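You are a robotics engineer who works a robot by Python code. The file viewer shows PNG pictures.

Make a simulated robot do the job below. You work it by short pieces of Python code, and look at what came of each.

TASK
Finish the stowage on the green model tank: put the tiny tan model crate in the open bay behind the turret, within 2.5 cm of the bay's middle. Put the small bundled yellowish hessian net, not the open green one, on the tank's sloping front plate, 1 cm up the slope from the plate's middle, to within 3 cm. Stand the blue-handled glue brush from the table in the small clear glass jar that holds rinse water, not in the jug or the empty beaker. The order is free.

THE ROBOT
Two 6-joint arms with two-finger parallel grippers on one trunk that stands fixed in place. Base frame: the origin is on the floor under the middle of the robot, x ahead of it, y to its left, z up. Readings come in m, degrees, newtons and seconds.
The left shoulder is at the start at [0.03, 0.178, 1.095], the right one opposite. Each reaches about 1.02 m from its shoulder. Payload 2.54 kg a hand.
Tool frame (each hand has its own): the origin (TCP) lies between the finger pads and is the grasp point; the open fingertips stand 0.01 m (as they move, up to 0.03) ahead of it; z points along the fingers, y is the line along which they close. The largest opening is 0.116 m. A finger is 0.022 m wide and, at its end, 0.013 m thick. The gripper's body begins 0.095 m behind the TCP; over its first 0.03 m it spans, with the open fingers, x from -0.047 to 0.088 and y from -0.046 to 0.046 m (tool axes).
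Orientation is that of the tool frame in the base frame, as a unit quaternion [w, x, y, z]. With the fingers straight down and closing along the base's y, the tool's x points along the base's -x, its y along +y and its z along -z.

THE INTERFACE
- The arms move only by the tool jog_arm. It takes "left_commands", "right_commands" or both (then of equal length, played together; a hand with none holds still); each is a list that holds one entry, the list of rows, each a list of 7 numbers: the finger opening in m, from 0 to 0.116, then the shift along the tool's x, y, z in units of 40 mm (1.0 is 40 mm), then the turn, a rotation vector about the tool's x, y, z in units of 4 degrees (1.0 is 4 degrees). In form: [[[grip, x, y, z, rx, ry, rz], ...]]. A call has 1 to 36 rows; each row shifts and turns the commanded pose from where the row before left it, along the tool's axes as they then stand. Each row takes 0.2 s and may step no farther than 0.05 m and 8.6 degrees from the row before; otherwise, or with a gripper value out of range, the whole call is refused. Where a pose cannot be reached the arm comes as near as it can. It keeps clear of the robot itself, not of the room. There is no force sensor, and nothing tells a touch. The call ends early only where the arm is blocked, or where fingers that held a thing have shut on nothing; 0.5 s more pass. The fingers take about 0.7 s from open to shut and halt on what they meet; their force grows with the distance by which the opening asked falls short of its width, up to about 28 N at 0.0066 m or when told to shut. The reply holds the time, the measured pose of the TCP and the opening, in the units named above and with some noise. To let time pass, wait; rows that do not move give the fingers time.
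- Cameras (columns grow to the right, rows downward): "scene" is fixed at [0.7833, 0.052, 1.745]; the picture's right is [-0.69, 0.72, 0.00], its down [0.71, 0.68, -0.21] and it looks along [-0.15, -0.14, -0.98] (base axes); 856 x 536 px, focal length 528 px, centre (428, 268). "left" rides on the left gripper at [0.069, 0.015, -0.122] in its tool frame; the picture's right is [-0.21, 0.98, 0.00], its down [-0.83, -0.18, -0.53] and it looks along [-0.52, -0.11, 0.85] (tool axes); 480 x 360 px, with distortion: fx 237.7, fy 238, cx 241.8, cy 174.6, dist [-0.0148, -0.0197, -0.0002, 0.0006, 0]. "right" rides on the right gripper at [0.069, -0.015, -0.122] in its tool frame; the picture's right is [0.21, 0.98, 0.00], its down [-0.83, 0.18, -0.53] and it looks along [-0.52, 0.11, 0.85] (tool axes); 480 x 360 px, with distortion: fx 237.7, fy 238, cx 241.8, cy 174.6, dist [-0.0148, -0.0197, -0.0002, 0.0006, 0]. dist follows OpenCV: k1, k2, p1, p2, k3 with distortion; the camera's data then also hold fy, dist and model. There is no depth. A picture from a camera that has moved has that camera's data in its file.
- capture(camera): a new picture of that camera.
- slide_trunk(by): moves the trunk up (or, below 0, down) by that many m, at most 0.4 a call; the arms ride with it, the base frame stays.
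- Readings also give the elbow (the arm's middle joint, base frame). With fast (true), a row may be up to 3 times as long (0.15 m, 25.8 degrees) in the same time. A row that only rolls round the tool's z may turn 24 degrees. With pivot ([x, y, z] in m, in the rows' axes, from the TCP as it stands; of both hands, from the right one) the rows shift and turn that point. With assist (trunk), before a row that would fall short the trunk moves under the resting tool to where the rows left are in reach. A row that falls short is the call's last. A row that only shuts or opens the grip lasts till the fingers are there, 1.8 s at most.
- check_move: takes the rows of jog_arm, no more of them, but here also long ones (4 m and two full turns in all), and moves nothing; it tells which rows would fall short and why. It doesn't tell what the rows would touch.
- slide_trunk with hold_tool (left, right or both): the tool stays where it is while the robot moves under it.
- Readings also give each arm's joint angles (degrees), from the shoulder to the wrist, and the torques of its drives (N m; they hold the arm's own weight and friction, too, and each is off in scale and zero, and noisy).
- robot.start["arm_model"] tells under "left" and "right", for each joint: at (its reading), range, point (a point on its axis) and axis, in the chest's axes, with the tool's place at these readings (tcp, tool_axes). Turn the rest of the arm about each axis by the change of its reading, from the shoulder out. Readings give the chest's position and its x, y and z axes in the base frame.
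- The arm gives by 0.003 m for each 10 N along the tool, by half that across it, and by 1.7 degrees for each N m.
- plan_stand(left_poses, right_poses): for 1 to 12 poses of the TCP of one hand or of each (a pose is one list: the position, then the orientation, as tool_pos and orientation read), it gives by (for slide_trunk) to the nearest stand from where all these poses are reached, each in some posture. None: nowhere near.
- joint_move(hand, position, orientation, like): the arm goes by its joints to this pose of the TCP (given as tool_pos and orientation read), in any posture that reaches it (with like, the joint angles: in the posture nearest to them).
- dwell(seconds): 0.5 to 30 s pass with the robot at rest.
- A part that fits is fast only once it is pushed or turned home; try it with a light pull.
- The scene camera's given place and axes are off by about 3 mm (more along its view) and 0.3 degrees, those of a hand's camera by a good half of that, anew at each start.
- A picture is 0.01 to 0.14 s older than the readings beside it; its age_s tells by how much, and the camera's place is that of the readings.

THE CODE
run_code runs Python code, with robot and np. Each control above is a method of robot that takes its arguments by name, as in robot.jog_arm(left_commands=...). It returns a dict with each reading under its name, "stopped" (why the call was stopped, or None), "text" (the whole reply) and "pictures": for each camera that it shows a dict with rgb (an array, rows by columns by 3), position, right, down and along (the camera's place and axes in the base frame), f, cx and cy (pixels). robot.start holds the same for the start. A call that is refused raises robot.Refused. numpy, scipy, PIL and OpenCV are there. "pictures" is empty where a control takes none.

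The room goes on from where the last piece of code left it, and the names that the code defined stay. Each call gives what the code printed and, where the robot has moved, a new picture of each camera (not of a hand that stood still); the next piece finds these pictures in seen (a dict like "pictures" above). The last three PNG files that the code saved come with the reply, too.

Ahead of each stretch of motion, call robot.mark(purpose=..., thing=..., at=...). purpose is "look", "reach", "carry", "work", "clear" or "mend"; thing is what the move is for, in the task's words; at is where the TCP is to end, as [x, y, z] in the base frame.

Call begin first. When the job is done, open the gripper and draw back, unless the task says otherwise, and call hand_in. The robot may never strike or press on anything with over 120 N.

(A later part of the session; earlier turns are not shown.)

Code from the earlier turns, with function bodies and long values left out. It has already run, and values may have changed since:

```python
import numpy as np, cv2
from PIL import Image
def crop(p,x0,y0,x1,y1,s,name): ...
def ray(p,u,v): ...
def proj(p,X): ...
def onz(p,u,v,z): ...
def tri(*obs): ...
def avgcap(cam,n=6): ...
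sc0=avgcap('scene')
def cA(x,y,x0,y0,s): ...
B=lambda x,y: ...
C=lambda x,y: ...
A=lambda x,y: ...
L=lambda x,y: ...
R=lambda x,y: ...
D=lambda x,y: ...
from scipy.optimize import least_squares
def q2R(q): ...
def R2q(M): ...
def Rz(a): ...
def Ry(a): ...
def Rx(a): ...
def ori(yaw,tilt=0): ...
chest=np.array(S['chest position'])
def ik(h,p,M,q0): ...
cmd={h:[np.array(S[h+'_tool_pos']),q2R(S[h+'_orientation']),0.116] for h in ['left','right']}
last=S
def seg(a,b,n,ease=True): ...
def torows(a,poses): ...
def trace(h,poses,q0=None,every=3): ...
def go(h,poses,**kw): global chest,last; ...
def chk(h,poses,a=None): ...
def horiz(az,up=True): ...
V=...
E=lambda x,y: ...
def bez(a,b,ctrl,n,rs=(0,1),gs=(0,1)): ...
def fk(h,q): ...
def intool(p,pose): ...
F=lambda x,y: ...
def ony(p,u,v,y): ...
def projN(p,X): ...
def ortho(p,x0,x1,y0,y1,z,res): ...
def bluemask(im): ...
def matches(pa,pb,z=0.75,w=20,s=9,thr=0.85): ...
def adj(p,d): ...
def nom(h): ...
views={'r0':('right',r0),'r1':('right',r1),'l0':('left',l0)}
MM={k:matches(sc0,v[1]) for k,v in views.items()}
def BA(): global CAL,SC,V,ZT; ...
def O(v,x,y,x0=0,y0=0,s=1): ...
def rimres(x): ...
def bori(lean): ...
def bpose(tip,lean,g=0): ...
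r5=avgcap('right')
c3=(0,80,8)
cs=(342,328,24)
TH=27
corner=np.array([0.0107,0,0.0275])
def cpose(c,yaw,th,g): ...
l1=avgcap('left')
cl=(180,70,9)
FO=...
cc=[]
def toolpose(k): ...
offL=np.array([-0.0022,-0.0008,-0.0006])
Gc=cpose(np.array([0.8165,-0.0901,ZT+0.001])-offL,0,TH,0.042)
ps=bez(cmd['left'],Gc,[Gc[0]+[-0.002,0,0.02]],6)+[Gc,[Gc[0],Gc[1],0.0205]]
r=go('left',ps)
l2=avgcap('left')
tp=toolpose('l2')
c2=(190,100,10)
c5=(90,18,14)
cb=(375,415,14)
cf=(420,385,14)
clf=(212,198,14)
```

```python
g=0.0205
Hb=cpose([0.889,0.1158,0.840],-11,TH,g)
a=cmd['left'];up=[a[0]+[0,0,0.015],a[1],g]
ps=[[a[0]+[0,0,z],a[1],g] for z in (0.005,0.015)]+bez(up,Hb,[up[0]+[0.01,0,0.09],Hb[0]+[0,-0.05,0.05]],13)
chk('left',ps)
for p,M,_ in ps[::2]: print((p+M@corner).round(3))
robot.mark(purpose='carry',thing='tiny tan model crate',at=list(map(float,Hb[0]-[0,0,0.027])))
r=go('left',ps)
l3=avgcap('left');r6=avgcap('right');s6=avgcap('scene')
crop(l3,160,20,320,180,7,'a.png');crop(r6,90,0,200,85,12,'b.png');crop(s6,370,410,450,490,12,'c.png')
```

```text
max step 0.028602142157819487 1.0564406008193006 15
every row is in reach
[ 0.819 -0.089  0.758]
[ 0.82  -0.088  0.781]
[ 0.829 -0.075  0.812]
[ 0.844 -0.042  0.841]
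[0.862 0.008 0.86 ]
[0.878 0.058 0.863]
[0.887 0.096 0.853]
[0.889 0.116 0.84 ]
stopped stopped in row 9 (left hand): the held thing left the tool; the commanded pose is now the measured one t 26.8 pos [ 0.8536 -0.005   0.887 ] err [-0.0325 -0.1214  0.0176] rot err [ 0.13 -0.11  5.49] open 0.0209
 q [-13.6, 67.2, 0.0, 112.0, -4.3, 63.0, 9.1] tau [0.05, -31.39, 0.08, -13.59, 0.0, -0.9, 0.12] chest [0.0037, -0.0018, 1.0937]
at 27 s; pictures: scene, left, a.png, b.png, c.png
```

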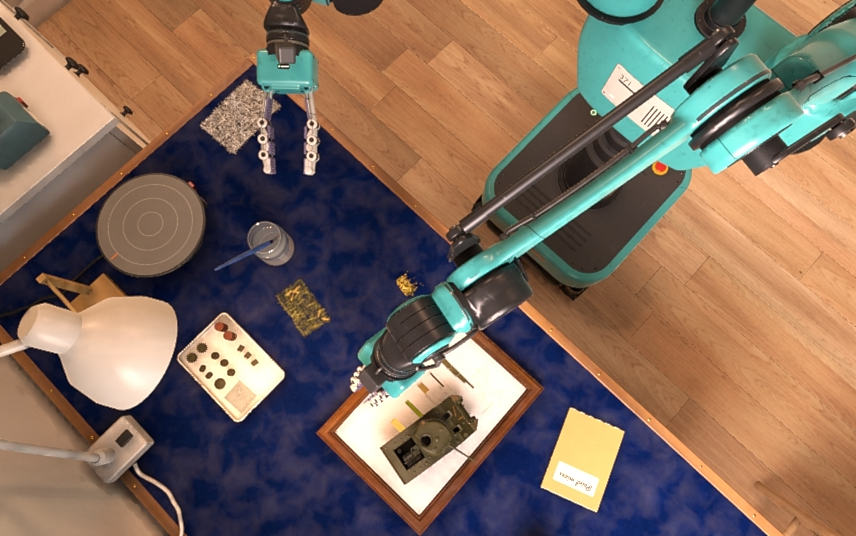

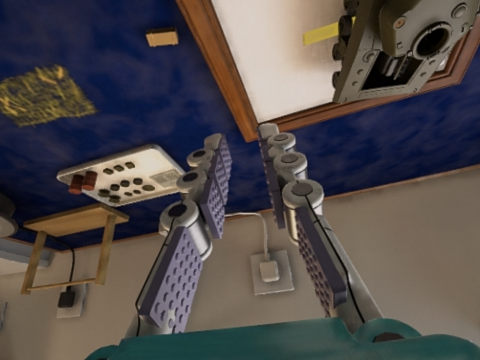

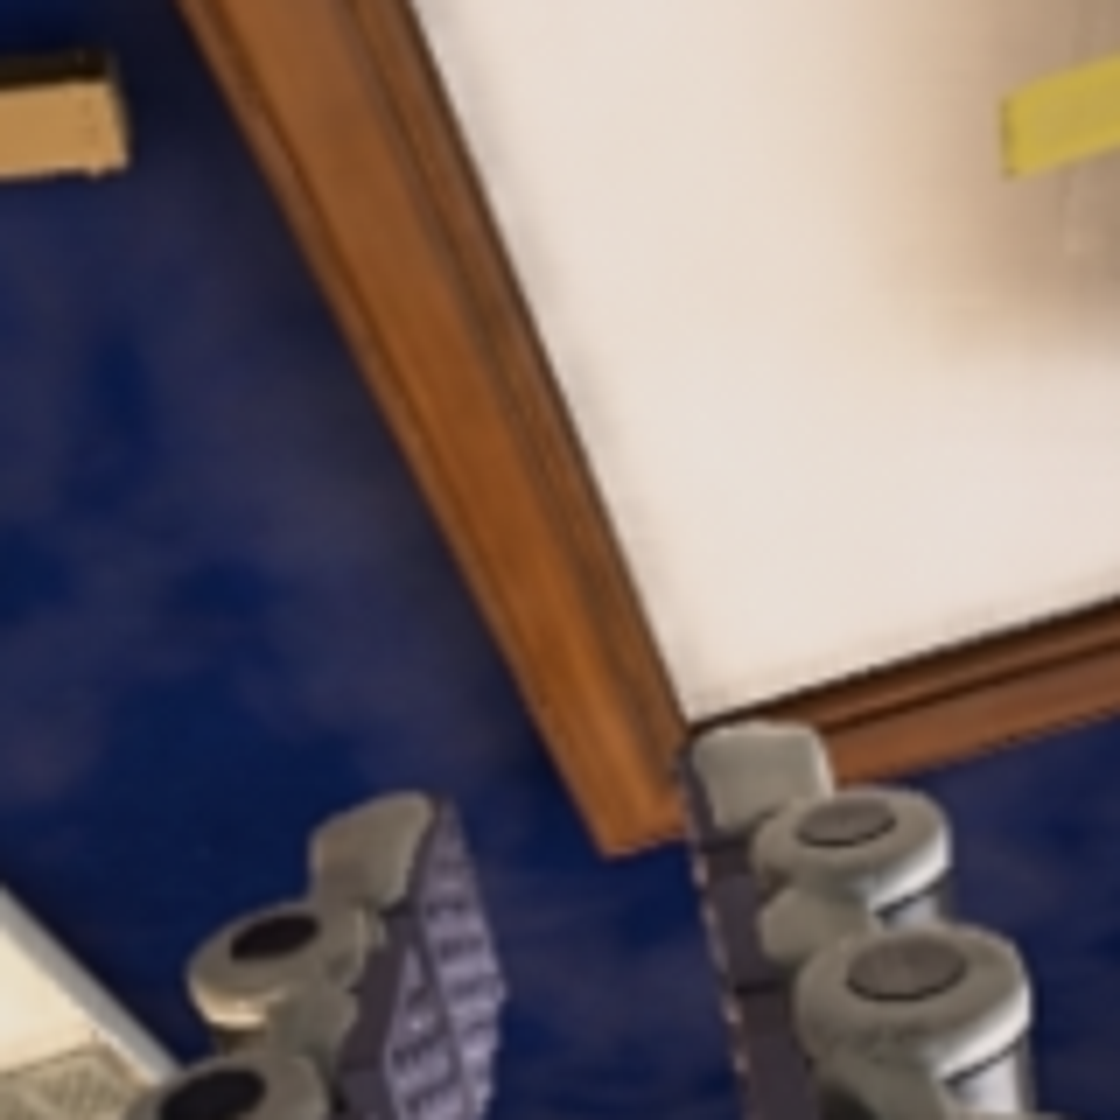

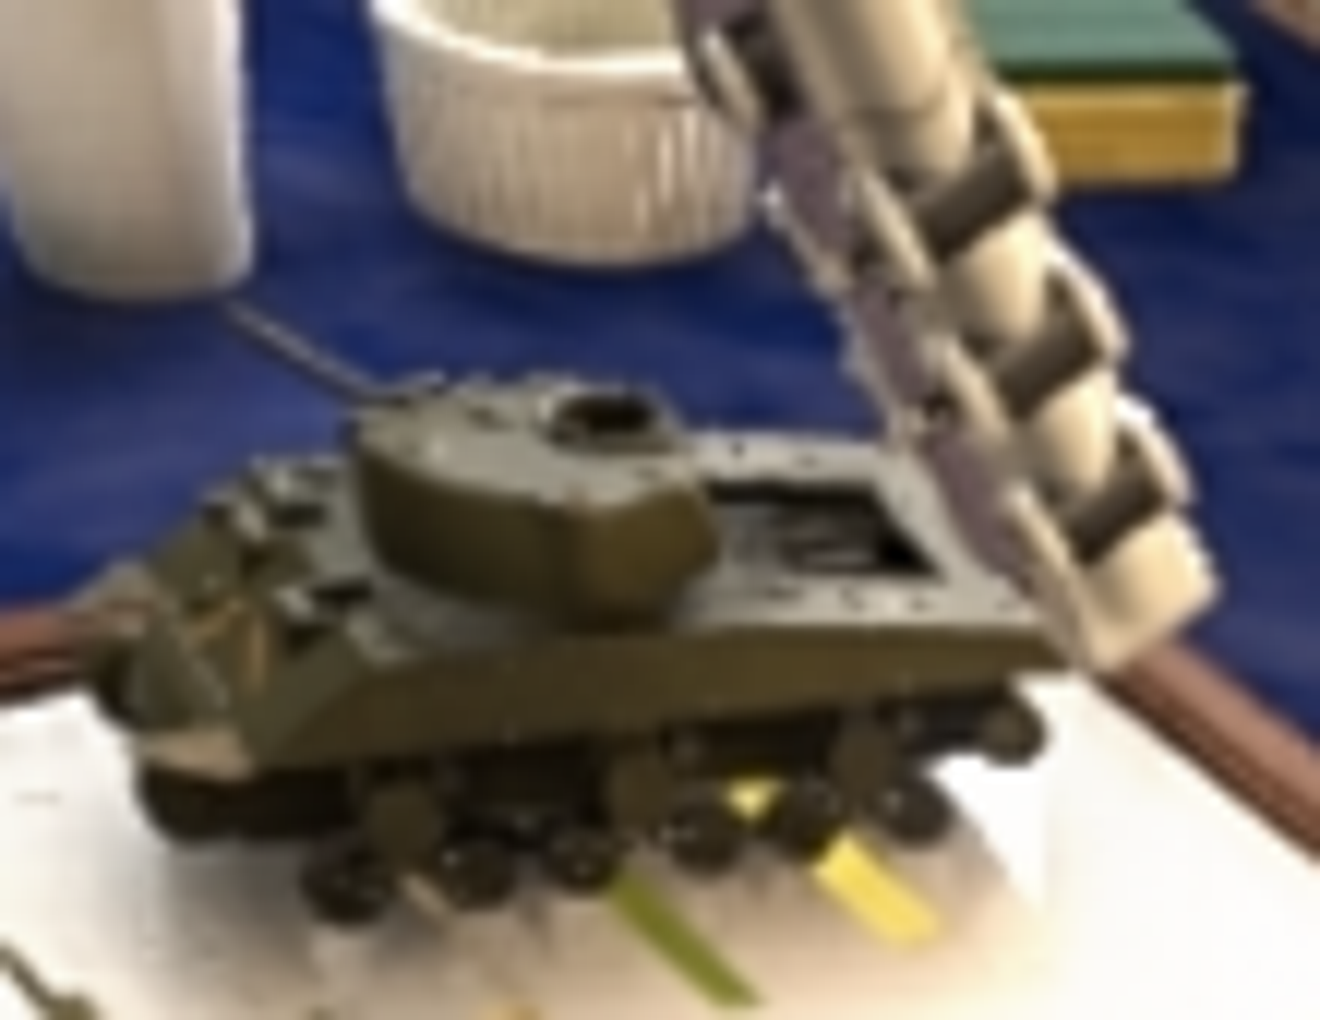

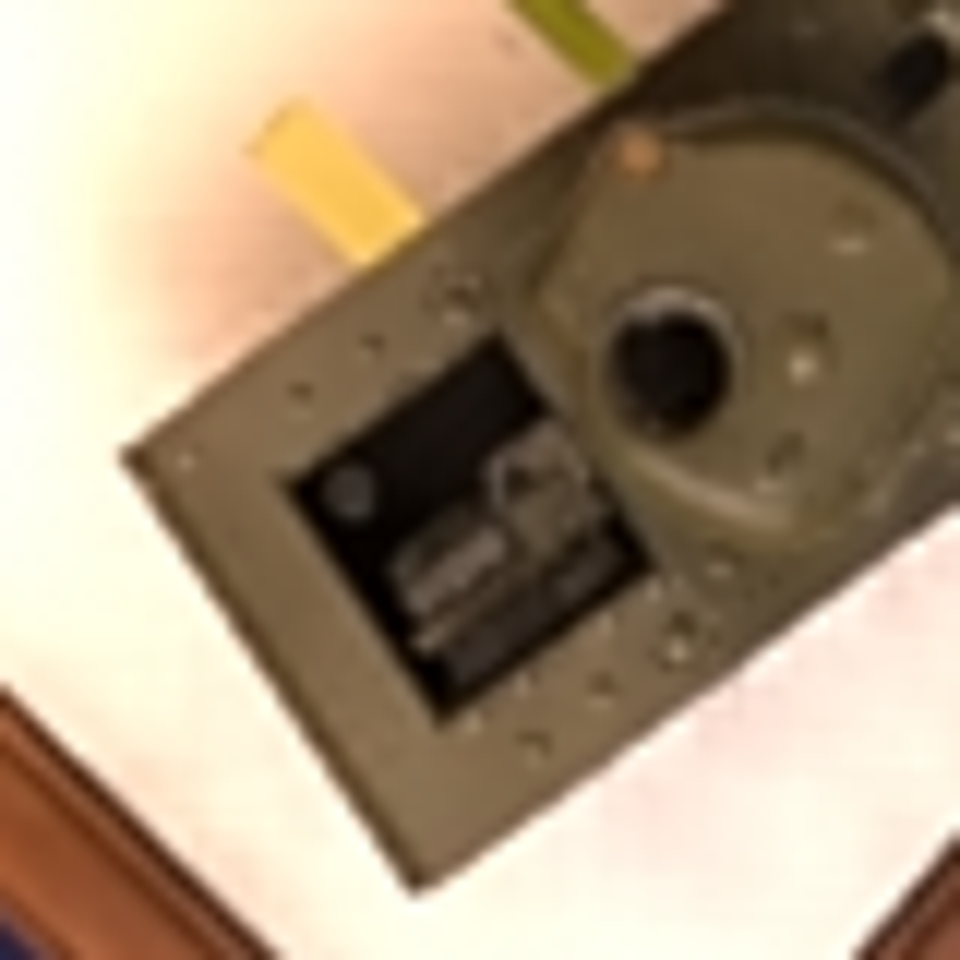

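```python
cmd['left']=[np.array(last['left_tool_pos']),q2R(last['left_orientation']),0.0205]
views['l3']=('left',l3);MM['l3']=matches(sc0,l3);views['r6']=('right',r6);MM['r6']=matches(sc0,r6);print(len(MM['l3']),len(MM['r6']));BA()
tp=toolpose('l3');print(tp[0],tp[0]-cmd['left'][0])
def overlay(p,rgb,box,s,name,lines,gam=1.0):
    x0,y0,x1,y1=box
    im=np.array(Image.fromarray(rgb).crop(box).resize(((x1-x0)*s,(y1-y0)*s),Image.BICUBIC))
    im=(255*(im/255.)**gam).astype(np.uint8)
    for L_ in lines:
        uv=(projN(p,np.array(L_))-[x0,y0]+.5)*s-.5
        cv2.polylines(im,[uv.round().astype(np.int32)],False,(255,0,0),1)
    Image.fromarray(im).save(name)
def fingerlines(tp,op,zt=0.0277,outer=0.0):
    return [[tp[0]+tp[1]@np.array([sx*0.011,sy*(op/2+outer),z]) for sx,z in [(1,0.005),(1,zt),(-1,zt),(-1,0.005)]] for sy in (1,-1)]
overlay(V['r6'],r6['rgb'],(155,20,205,65),20,'a.png',fingerlines(tp,0.0207,outer=0.005))
overlay(V['l3'],l3['rgb'],(135,15,195,60),16,'b.png',[],0.7)
overlay(V['l3'],l3['rgb'],(325,0,480,115),8,'c.png',[],0.5)
```

```text
49 179
cost 271.16458000935125 3249 table 0.7516689660123913 0.0005828008215409276 w 0.010833401438479969 tips {'m': np.float64(0.026769194829556097), 'n': np.float64(0.027546314245815565), 'o': np.float64(0.006792201153275578)} [0.001  0.001  0.0006]
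{'scene': array([-0.0007, -0.0001, -0.0036,  0.0017,  0.0081,  0.0018]), 'right': array([-0.0006, -0.0003,  0.0015,  0.0003, -0.0012,  0.0018]), 'left': array([-0.0008,  0.0008,  0.0035,  0.0004, -0.    , -0.0005])}
{'r0': array([ 0.0006,  0.0015,  0.0007, -0.0009,  0.0005,  0.0001]), 'r1': array([ 0.0006,  0.0005, -0.0007, -0.0003, -0.001 , -0.0002]), 'l0': array([ 0.0005, -0.0009, -0.0002,  0.0004, -0.0015,  0.0003]), 'r2': array([ 0.0001,  0.0002,  0.0005, -0.0003, -0.0006, -0.001 ]), 'r3': array([ 0.    , -0.0007,  0.0001, -0.0008,  0.0005,  0.0003]), 'r4': array([ 0.0005, -0.0006, -0.0009,  0.0021,  0.0004,  0.    ]), 'r5': array([ 0.0003, -0.0001,  0.0003, -0.0003,  0.0007,  0.0007]), 'l1': array([-0.0012, -0.0019,  0.0005,  0.0007,  0.0001, -0.0009]), 'l2': array([-0.0007, -0.0001, -0.0008,  0.    ,  0.0009, -0.0013]), 'l3': array([-0.0001, -0.001 , -0.001 ,  0.001 , -0.0002,  0.0013]), 'r6': array([0.0003, 0.0001, 0.    , 0.0001, 0.0006, 0.0006])}
[ 0.5  0.  -0.4 -0.4 -0.8  0.5 -0.2 -0.3 -0.3  0.1 -0.1  0.  -0.6 -0.7
  0.3  0.1  0.7  0.3 -0.8  1.3 -0.1  0.9  0.8 -0.1  0.1 -0.2  0.2  0.6]
[ 0.8538 -0.0054  0.8869] [ 0.0002 -0.0004 -0.0001]
at 27 s; pictures: a.png, b.png, c.png
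```

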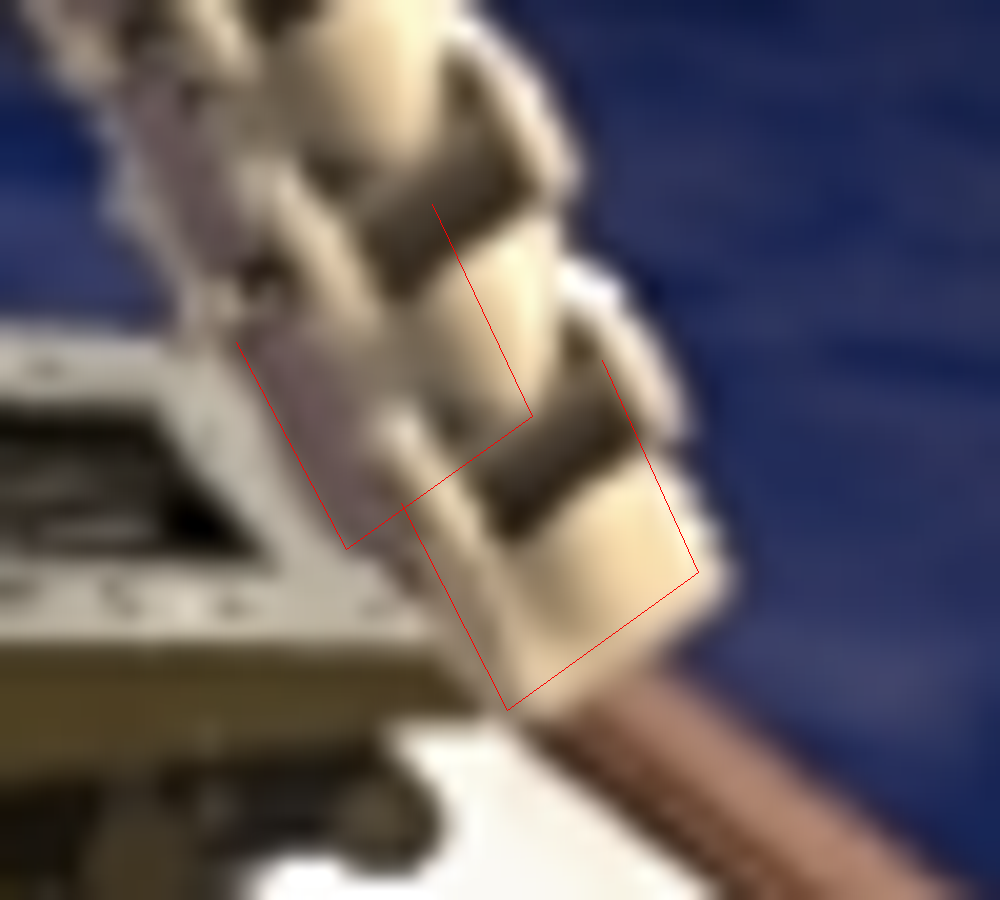

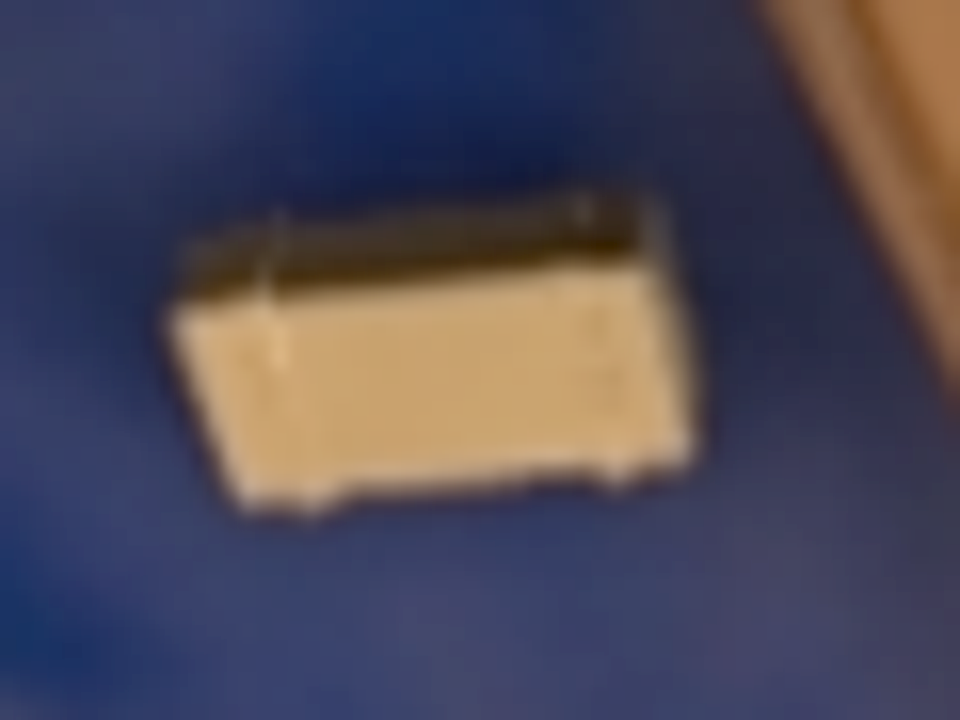

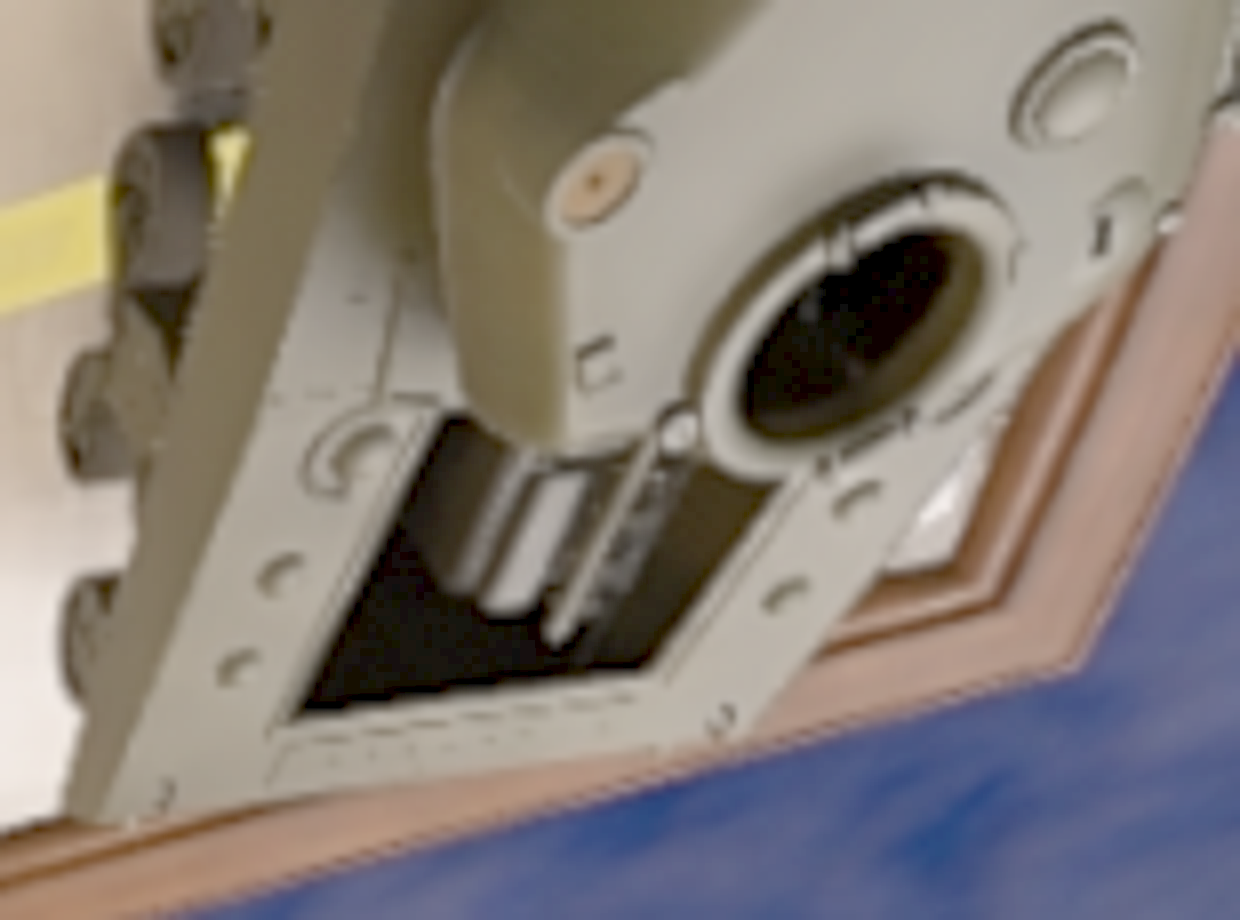

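```python
cq=(135,15,16)
cc=np.array([onz(*O('l3',*p,*cq),0.759) for p in [(165,310),(240,512),(693,470),(645,262)]]);print(cc,cc.mean(0))
d=(cc[2]+cc[3]-cc[0]-cc[1])/2;print(np.linalg.norm(d),np.degrees(np.arctan2(-d[0],d[1])))
ct=(325,0,8)
print('bay rear R',tri(O('s',262,494,*cb),O('r3',180,268,*c3),O('r5',1103,415,*c5),O('l3',290,720,*ct)))
print('bay rear L',tri(O('s',445,773,*cb),O('r3',100,198,*c3),O('r5',1015,308,*c5),O('l3',650,670,*ct)))
print('bay front R',tri(O('s',510,318,*cb),O('l3',443,413,*ct)))
print('pipe end',tri(O('s',420,680,*cb),O('l3',555,640,*ct)))
print('engine block end',tri(O('s',405,632,*cb),O('l3',503,610,*ct)))
for dz in [0,-0.05,-0.1,-0.13]:
    ch=chest.copy();chest=ch+[0,0,dz]
    for th in [12,15,18,21,24]:
        P=cpose([0.817,-0.085,ZT+0.001],-8,th,0);q,e=ik('left',P[0],P[1],last['left_joint angles']);print(dz,th,q.round(0),round(e,4))
    chest=ch
overlay(V['r6'],r6['rgb'],(165,105,205,140),20,'a.png',[list(cc)+[cc[0]]])
overlay(SC,s6['rgb'],(340,360,400,415),18,'b.png',fingerlines(tp,0.0207,outer=0.0))
overlay(V['l3'],l3['rgb'],(195,110,295,180),12,'c.png',fingerlines(tp,0.0207,outer=0.0),0.7)
```

```text
[[ 0.8243 -0.0671  0.759 ]
 [ 0.8348 -0.0697  0.759 ]
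 [ 0.8411 -0.0464  0.759 ]
 [ 0.8306 -0.0434  0.759 ]] [ 0.8327 -0.0567  0.759 ]
0.02433485415959313 -15.015453285772645
bay rear R (array([0.902 , 0.0921, 0.8099]), [0.0003, 0.0006, 0.0005, 0.0004])
bay rear L (array([0.9098, 0.1304, 0.8088]), [0.0003, 0.0005, 0.0003, 0.0002])
bay front R (array([0.8661, 0.0997, 0.8131]), [0.0001, 0.0001])
pipe end (array([0.9045, 0.1209, 0.8059]), [0.0002, 0.0002])
engine block end (array([0.902 , 0.1163, 0.8023]), [0.0001, 0.0001])
0 12 [-19.  96.  -0.  96.  -2.  77.  11.] 0.0219
0 15 [-19.  89.  -0. 105.  -3.  75.  12.] 0.0
0 18 [-19.  84.   0. 111.  -4.  72.  12.] 0.0
0 21 [-20.  81.  -0. 116.  -4.  70.  12.] 0.0
0 24 [-20.  78.  -0. 120.  -5.  67.  13.] 0.0
-0.05 12 [-19.  92.  -0.  92.  -2.  78.  11.] 0.0101
-0.05 15 [-19.  83.  -0. 103.  -3.  75.  12.] 0.0
-0.05 18 [-19.  78.   0. 109.  -4.  72.  12.] 0.0
-0.05 21 [-20.  75.  -0. 113.  -4.  70.  12.] 0.0
-0.05 24 [-20.  73.   0. 117.  -5.  67.  13.] 0.0
-0.1 12 [-19.  88.  -0.  88.  -2.  78.  11.] 0.0103
-0.1 15 [-19.  78.  -0.  99.  -3.  75.  12.] 0.0
-0.1 18 [-19.  74.  -0. 104.  -4.  72.  12.] 0.0
-0.1 21 [-20.  70.  -0. 109.  -4.  70.  12.] 0.0
-0.1 24 [-20.  68.   0. 112.  -5.  67.  13.] 0.0
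-0.13 12 [-19.  85.  -0.  85.  -2.  78.  11.] 0.016
-0.13 15 [-19.  77.   0.  95.  -3.  75.  12.] 0.0
-0.13 18 [-19.  72.   0. 101.  -4.  72.  12.] 0.0
-0.13 21 [-20.  68.  -0. 106.  -4.  70.  12.] 0.0
-0.13 24 [-20.  65.  -0. 109.  -5.  67.  13.] 0.0
at 27 s; pictures: a.png, b.png, c.png
```

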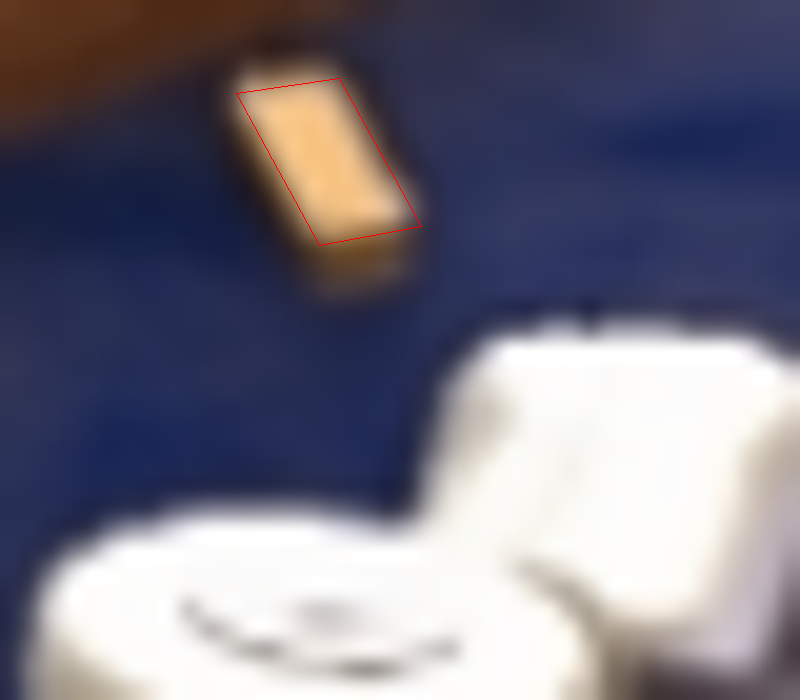

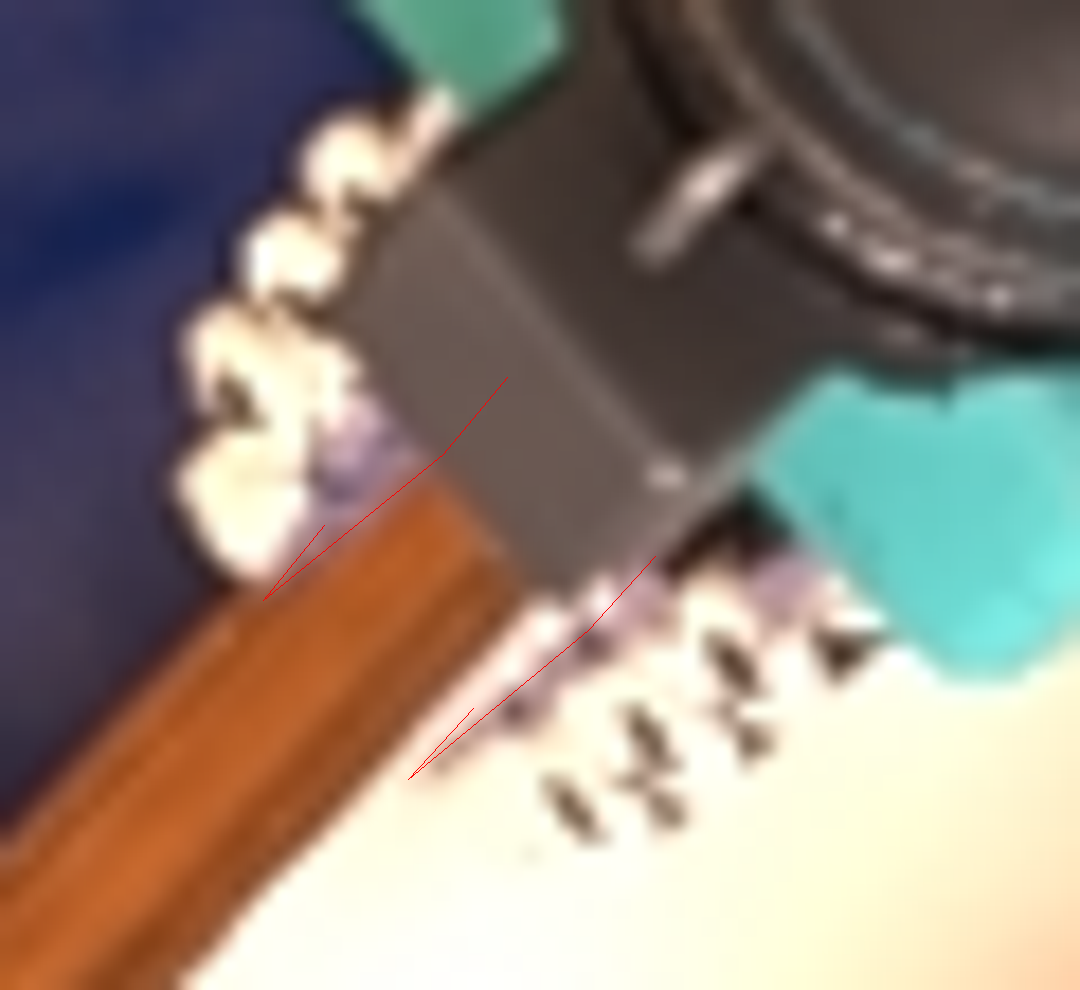

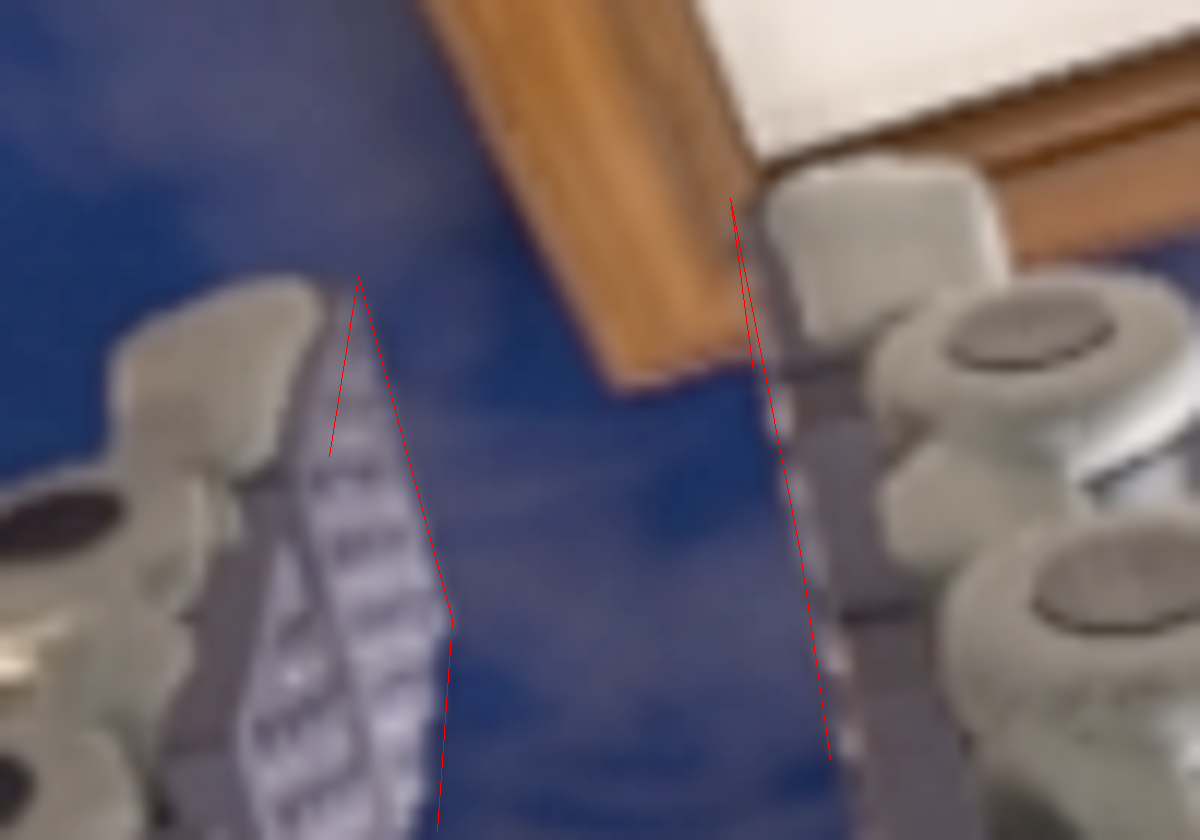

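```python
def grid(k,z,box=(0.79,0.88,-0.085,0.005),res=0.00015,rgb=None,gam=0.6):
    p=dict(SC if k=='s' else V[k])
    if rgb is not None: p['rgb']=rgb
    im=ortho(p,*box,z,res);im=(255*(im/255.)**gam).astype(np.uint8)
    for y in np.arange(np.ceil(box[2]*100)/100,box[3],0.01):
        j=int((y-box[2])/res);im[::4,j]=(0,255,0);cv2.putText(im,'%.2f'%y,(j,12),0,0.4,(255,255,255))
    for x in np.arange(np.ceil(box[0]*100)/100,box[1]-1e-6,0.01):
        i=int((x-box[0])/res);im[i,::4]=(0,255,0);cv2.putText(im,'%.2f'%x,(0,i),0,0.4,(255,255,255))
    return im
Image.fromarray(np.vstack([np.hstack([grid('l3',0.762),grid('s',0.762)]),np.hstack([grid('l1',ZT),grid('r6',ZT)])])).save('a.png')
overlay(V['l2'],l2['rgb'],(300,130,400,230),10,'b.png',[],0.6)
overlay(V['r5'],r5['rgb'],(60,110,120,150),16,'c.png',[],0.6)
```

```text
at 27 s; pictures: a.png, b.png, c.png
```

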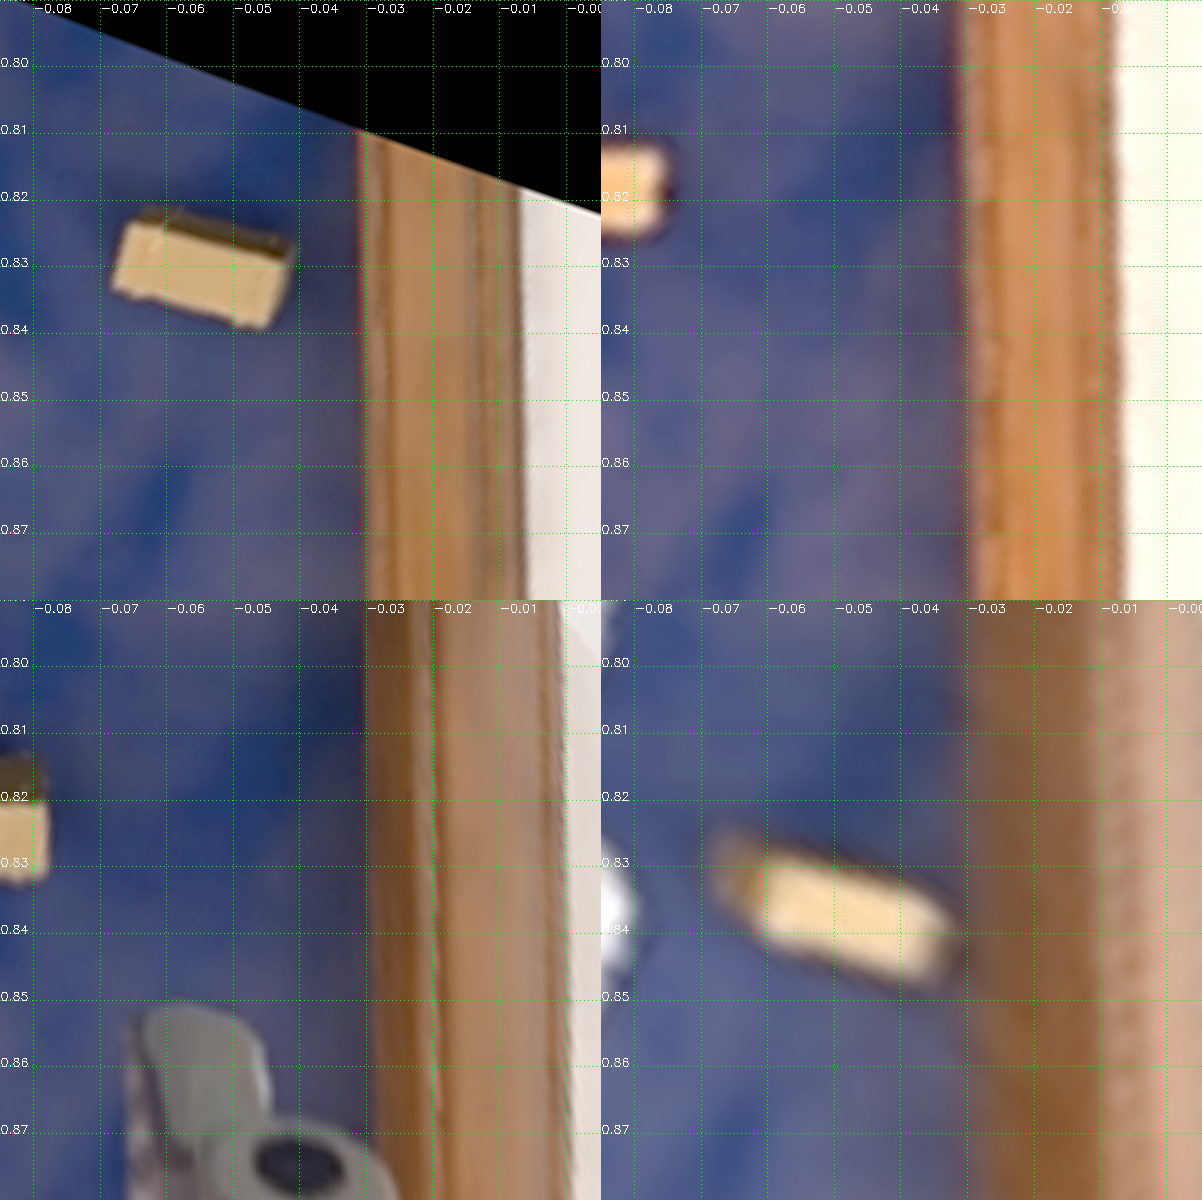

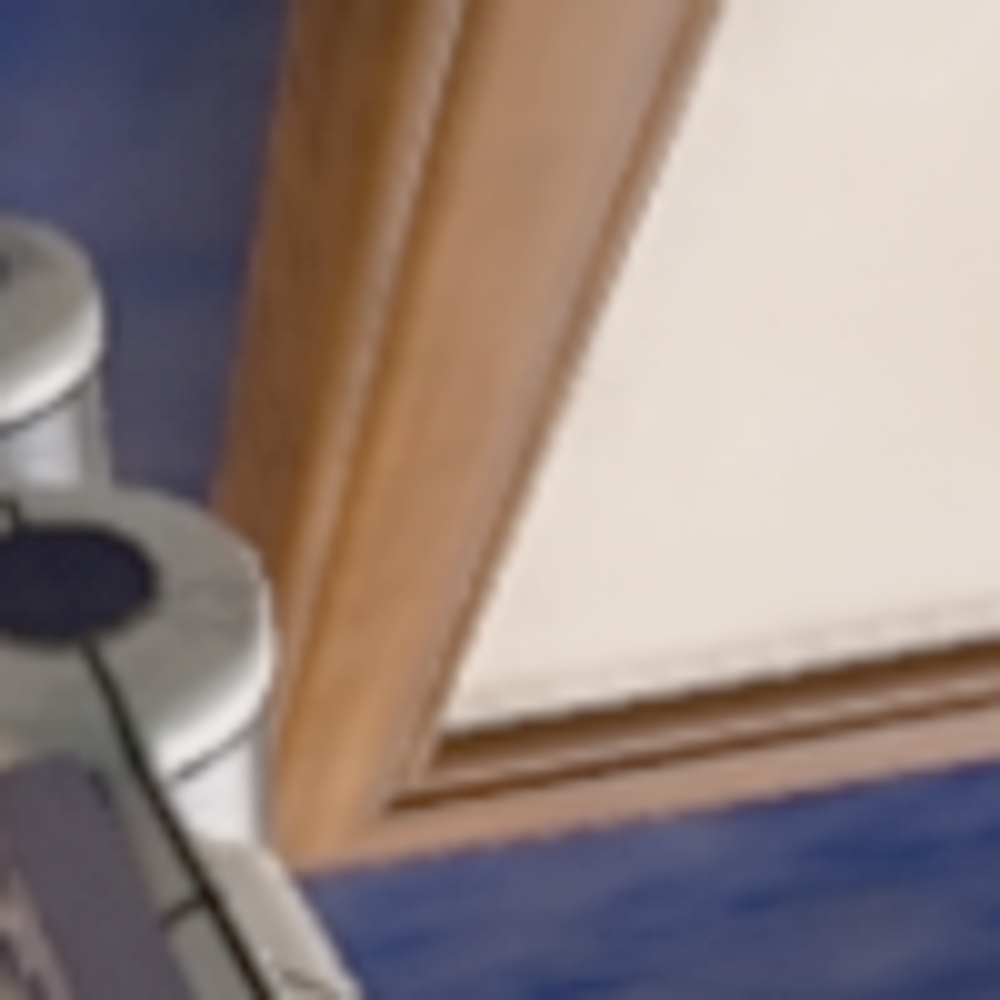

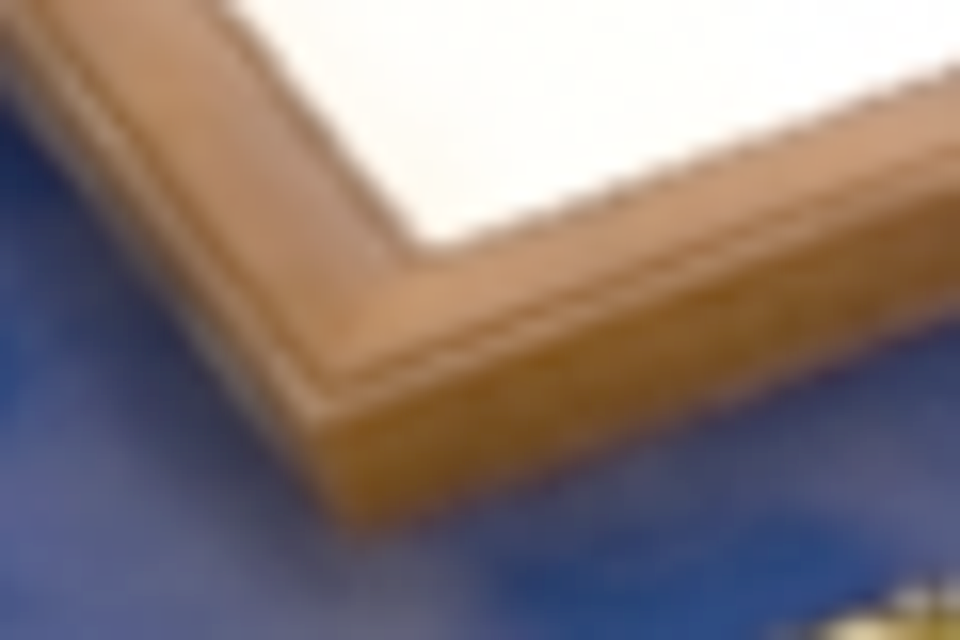

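```python
corner=np.array([0.0107,0,0.0277])
c_s=np.array([0.8455,-0.0605,ZT+0.0025])
Sw=cpose(c_s,-15,24,0.012)
ps=bez(cmd['left'],Sw,[Sw[0]+[0,0.005,0.09],Sw[0]+[0,0,0.04]],10)
def cpath(c0,y0,t0,c1,y1,t1,g0,g1,n):
    o=[]
    for i in range(1,n+1):
        s=i/n;s=0.5*s+0.5*(3*s*s-2*s**3)
        o.append(cpose(np.array(c0)*(1-s)+np.array(c1)*s,y0+(y1-y0)*s,t0+(t1-t0)*s,g0+(g1-g0)*s))
    return o
c_e=np.array([0.785,-0.078,ZT+0.0025])
pull=cpath(c_s,-15,24,c_e,3,13,0.012,0.012,10)
chk('left',ps+pull);trace('left',ps+pull)
assert 'every row' in robot.check_move(left_commands=[torows(cmd['left'],ps+pull)])['text']
robot.mark(purpose='mend',thing='tiny tan model crate',at=list(map(float,Sw[0])))
r=go('left',ps)
def addview(k,h):
    p=avgcap(h);views[k]=(h,p);MM[k]=matches(sc0,p)
    def res(d):
        q=adj(p,CAL[h]+d);m=MM[k];o=list(d/np.r_[[.0008]*3,[.0015]*3])
        if len(m):
            X=np.array([onz(SC,u,v,ZT) for u,v in m[:,:2]]);sig=0.3+0.0005*238/np.linalg.norm(X-q['position'],axis=1)
            e=((projN(q,X)-m[:,2:])/sig[:,None]).ravel();o+=list(np.sign(e)*np.sqrt(2*(np.sqrt(1+e*e)-1)))
        return np.array(o)
    d=least_squares(res,np.zeros(6),x_scale=.001).x;V[k]=adj(p,CAL[h]+d);tp=toolpose(k)
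    print(k,len(MM[k]),'tcp',tp[0],'off',tp[0]-cmd[h][0],'corner',tp[0]+tp[1]@corner);return tp
tp=addview('l4','left');addview('r7','right')
overlay(V['l4'],V['l4']['rgb'],(190,90,310,180),10,'a.png',[],0.6)
overlay(V['r7'],V['r7']['rgb'],(160,85,210,130),20,'b.png',fingerlines(tp,0.012,outer=0.003),0.8)
```

```text
max step 0.015463181160514889 2.6157378899257875 20
every row is in reach
0 [ 0.852 -0.014  0.884] [-14.  69.  -0. 112.  -4.  64.   9.] 0.0
3 [ 0.846 -0.045  0.859] [-16.  72.  -0. 113.  -4.  64.   8.] 0.0
6 [ 0.844 -0.058  0.816] [-17.  78.   0. 114.  -2.  65.   4.] 0.0
9 [ 0.844 -0.06   0.784] [-16.  82.  -0. 115.  -1.  66.   2.] 0.0
12 [ 0.83  -0.065  0.784] [-18.  82.  -0. 115.  -3.  69.   8.] 0.0
15 [ 0.81  -0.072  0.784] [-19.  81.  -0. 114.  -5.  74.  16.] 0.0
18 [ 0.793 -0.077  0.784] [-20.  81.   0. 114.  -5.  77.  22.] 0.0
19 [ 0.789 -0.078  0.784] [-20.  81.  -0. 114.  -5.  78.  24.] 0.0
stopped None t 29.3 pos [ 0.8444 -0.0606  0.7841] err [ 0.0003 -0.0005  0.0003] rot err [-0.01 -0.23 -0.04] open 0.0119
 q [-16.5, 80.8, 0.0, 115.3, -0.6, 65.5, 1.5] tau [0.02, -32.03, 0.19, -12.73, 0.16, -0.87, -0.01] chest [0.0038, -0.002, 1.0937]
l4 48 tcp [ 0.8447 -0.0607  0.7847] off [ 0.0007 -0.0006  0.0009] corner [ 0.8463 -0.0612  0.7551]
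r7 174 tcp [ 0.6803 -0.3381  0.9812] off [0.0003 0.0019 0.0012] corner [ 0.7024 -0.3182  0.9818]
at 29 s; pictures: scene, left, a.png, b.png
```

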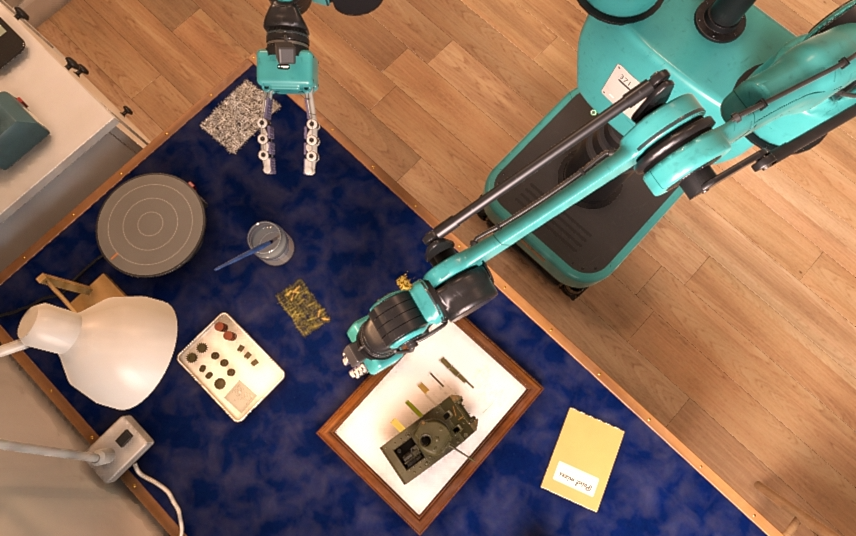

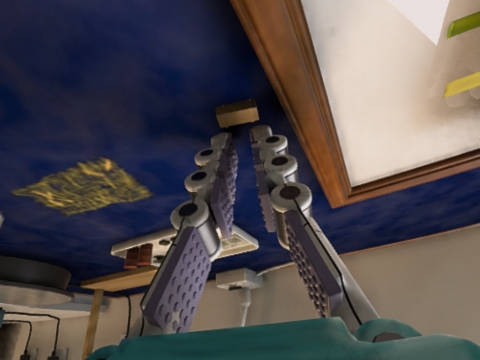

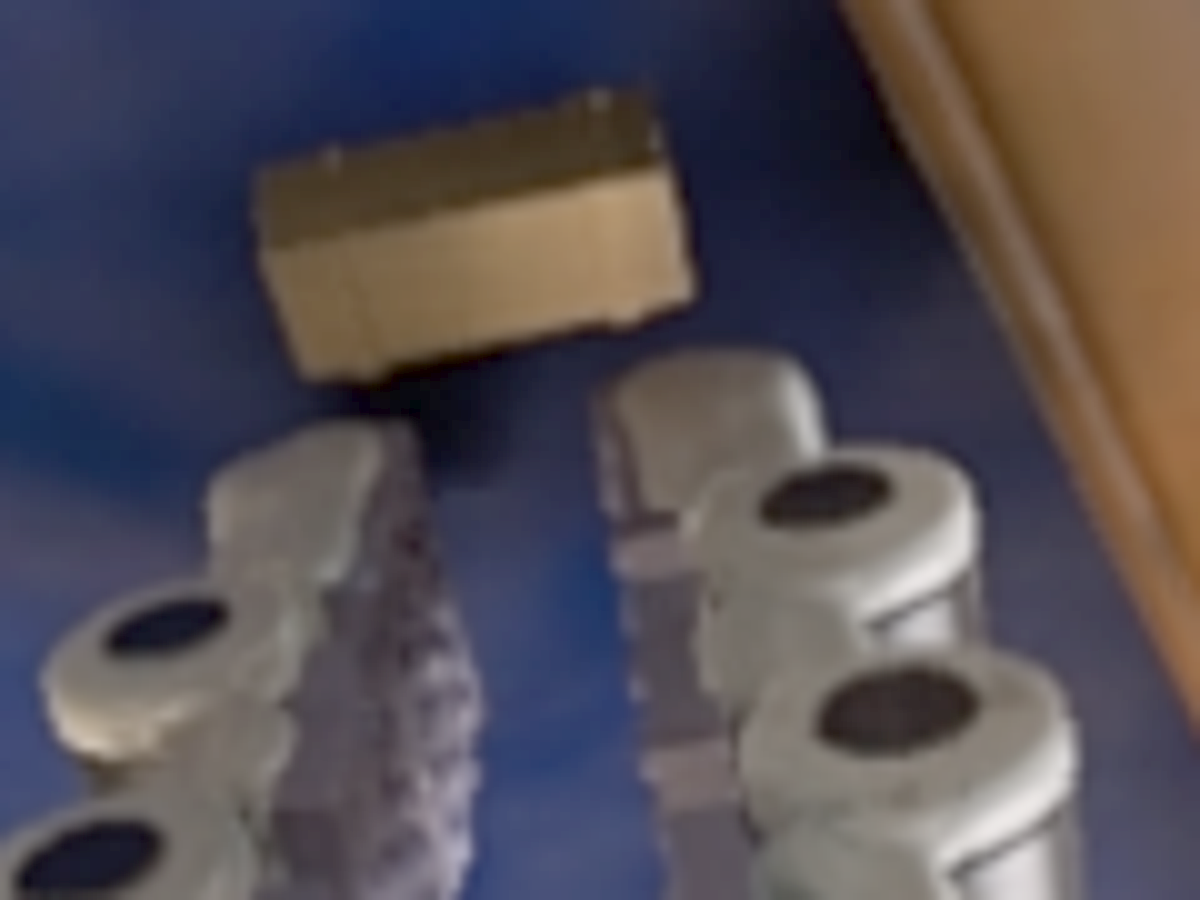

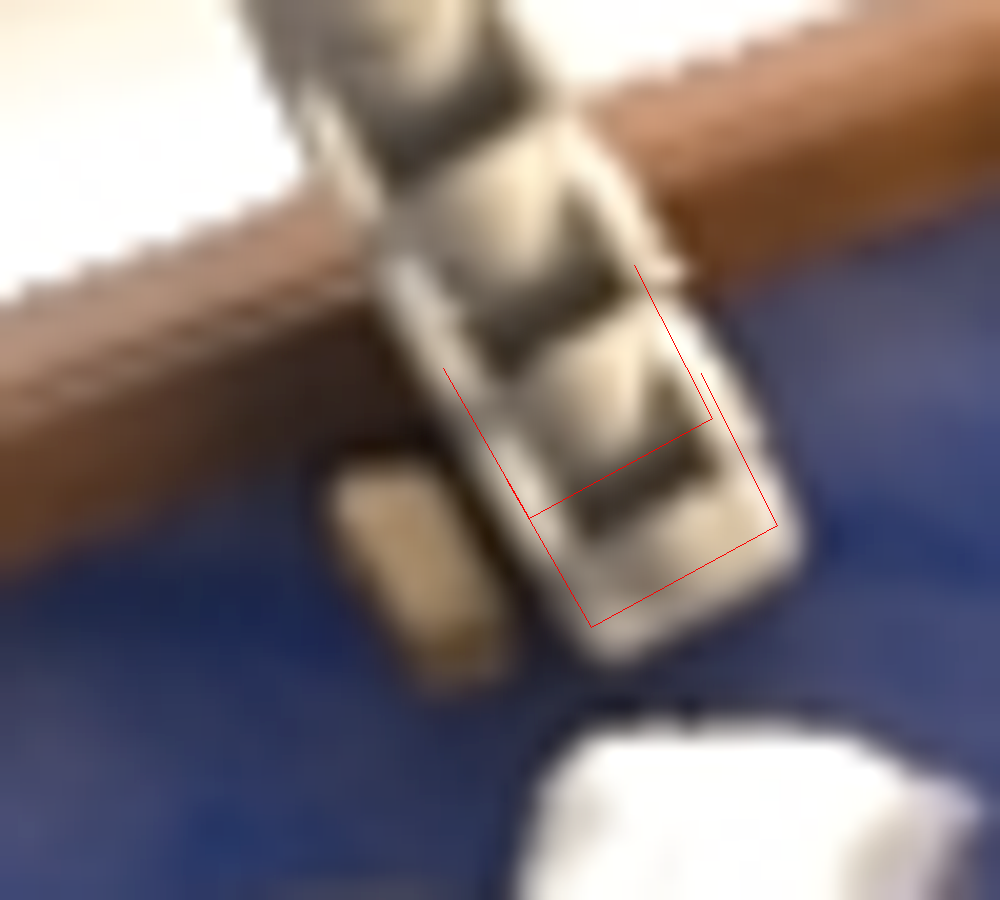

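```python
robot.mark(purpose='mend',thing='tiny tan model crate',at=list(map(float,pull[-1][0])))
r=go('left',pull)
tp=addview('l5','left');addview('r8','right')
overlay(V['l5'],V['l5']['rgb'],(190,90,310,180),10,'a.png',[],0.6)
overlay(V['r8'],V['r8']['rgb'],(135,95,185,140),20,'b.png',fingerlines(tp,0.012,outer=0.009),0.8)
```

```text
stopped None t 32.0 pos [ 0.7904 -0.0769  0.7837] err [0.0012 0.0009 0.0001] rot err [-0.02  0.02  0.23] open 0.0119
 q [-20.1, 79.7, 0.0, 113.7, -5.2, 78.0, 23.9] tau [-0.73, -31.76, 0.18, -13.04, -0.1, -0.38, 0.09] chest [0.0037, -0.0021, 1.0937]
l5 62 tcp [ 0.7898 -0.0776  0.7838] off [0.0006 0.0002 0.0002] corner [ 0.7855 -0.0779  0.7544]
r8 176 tcp [ 0.6804 -0.338   0.9812] off [0.0004 0.002  0.0012] corner [ 0.7024 -0.3181  0.9818]
at 32 s; pictures: scene, left, a.png, b.png
```

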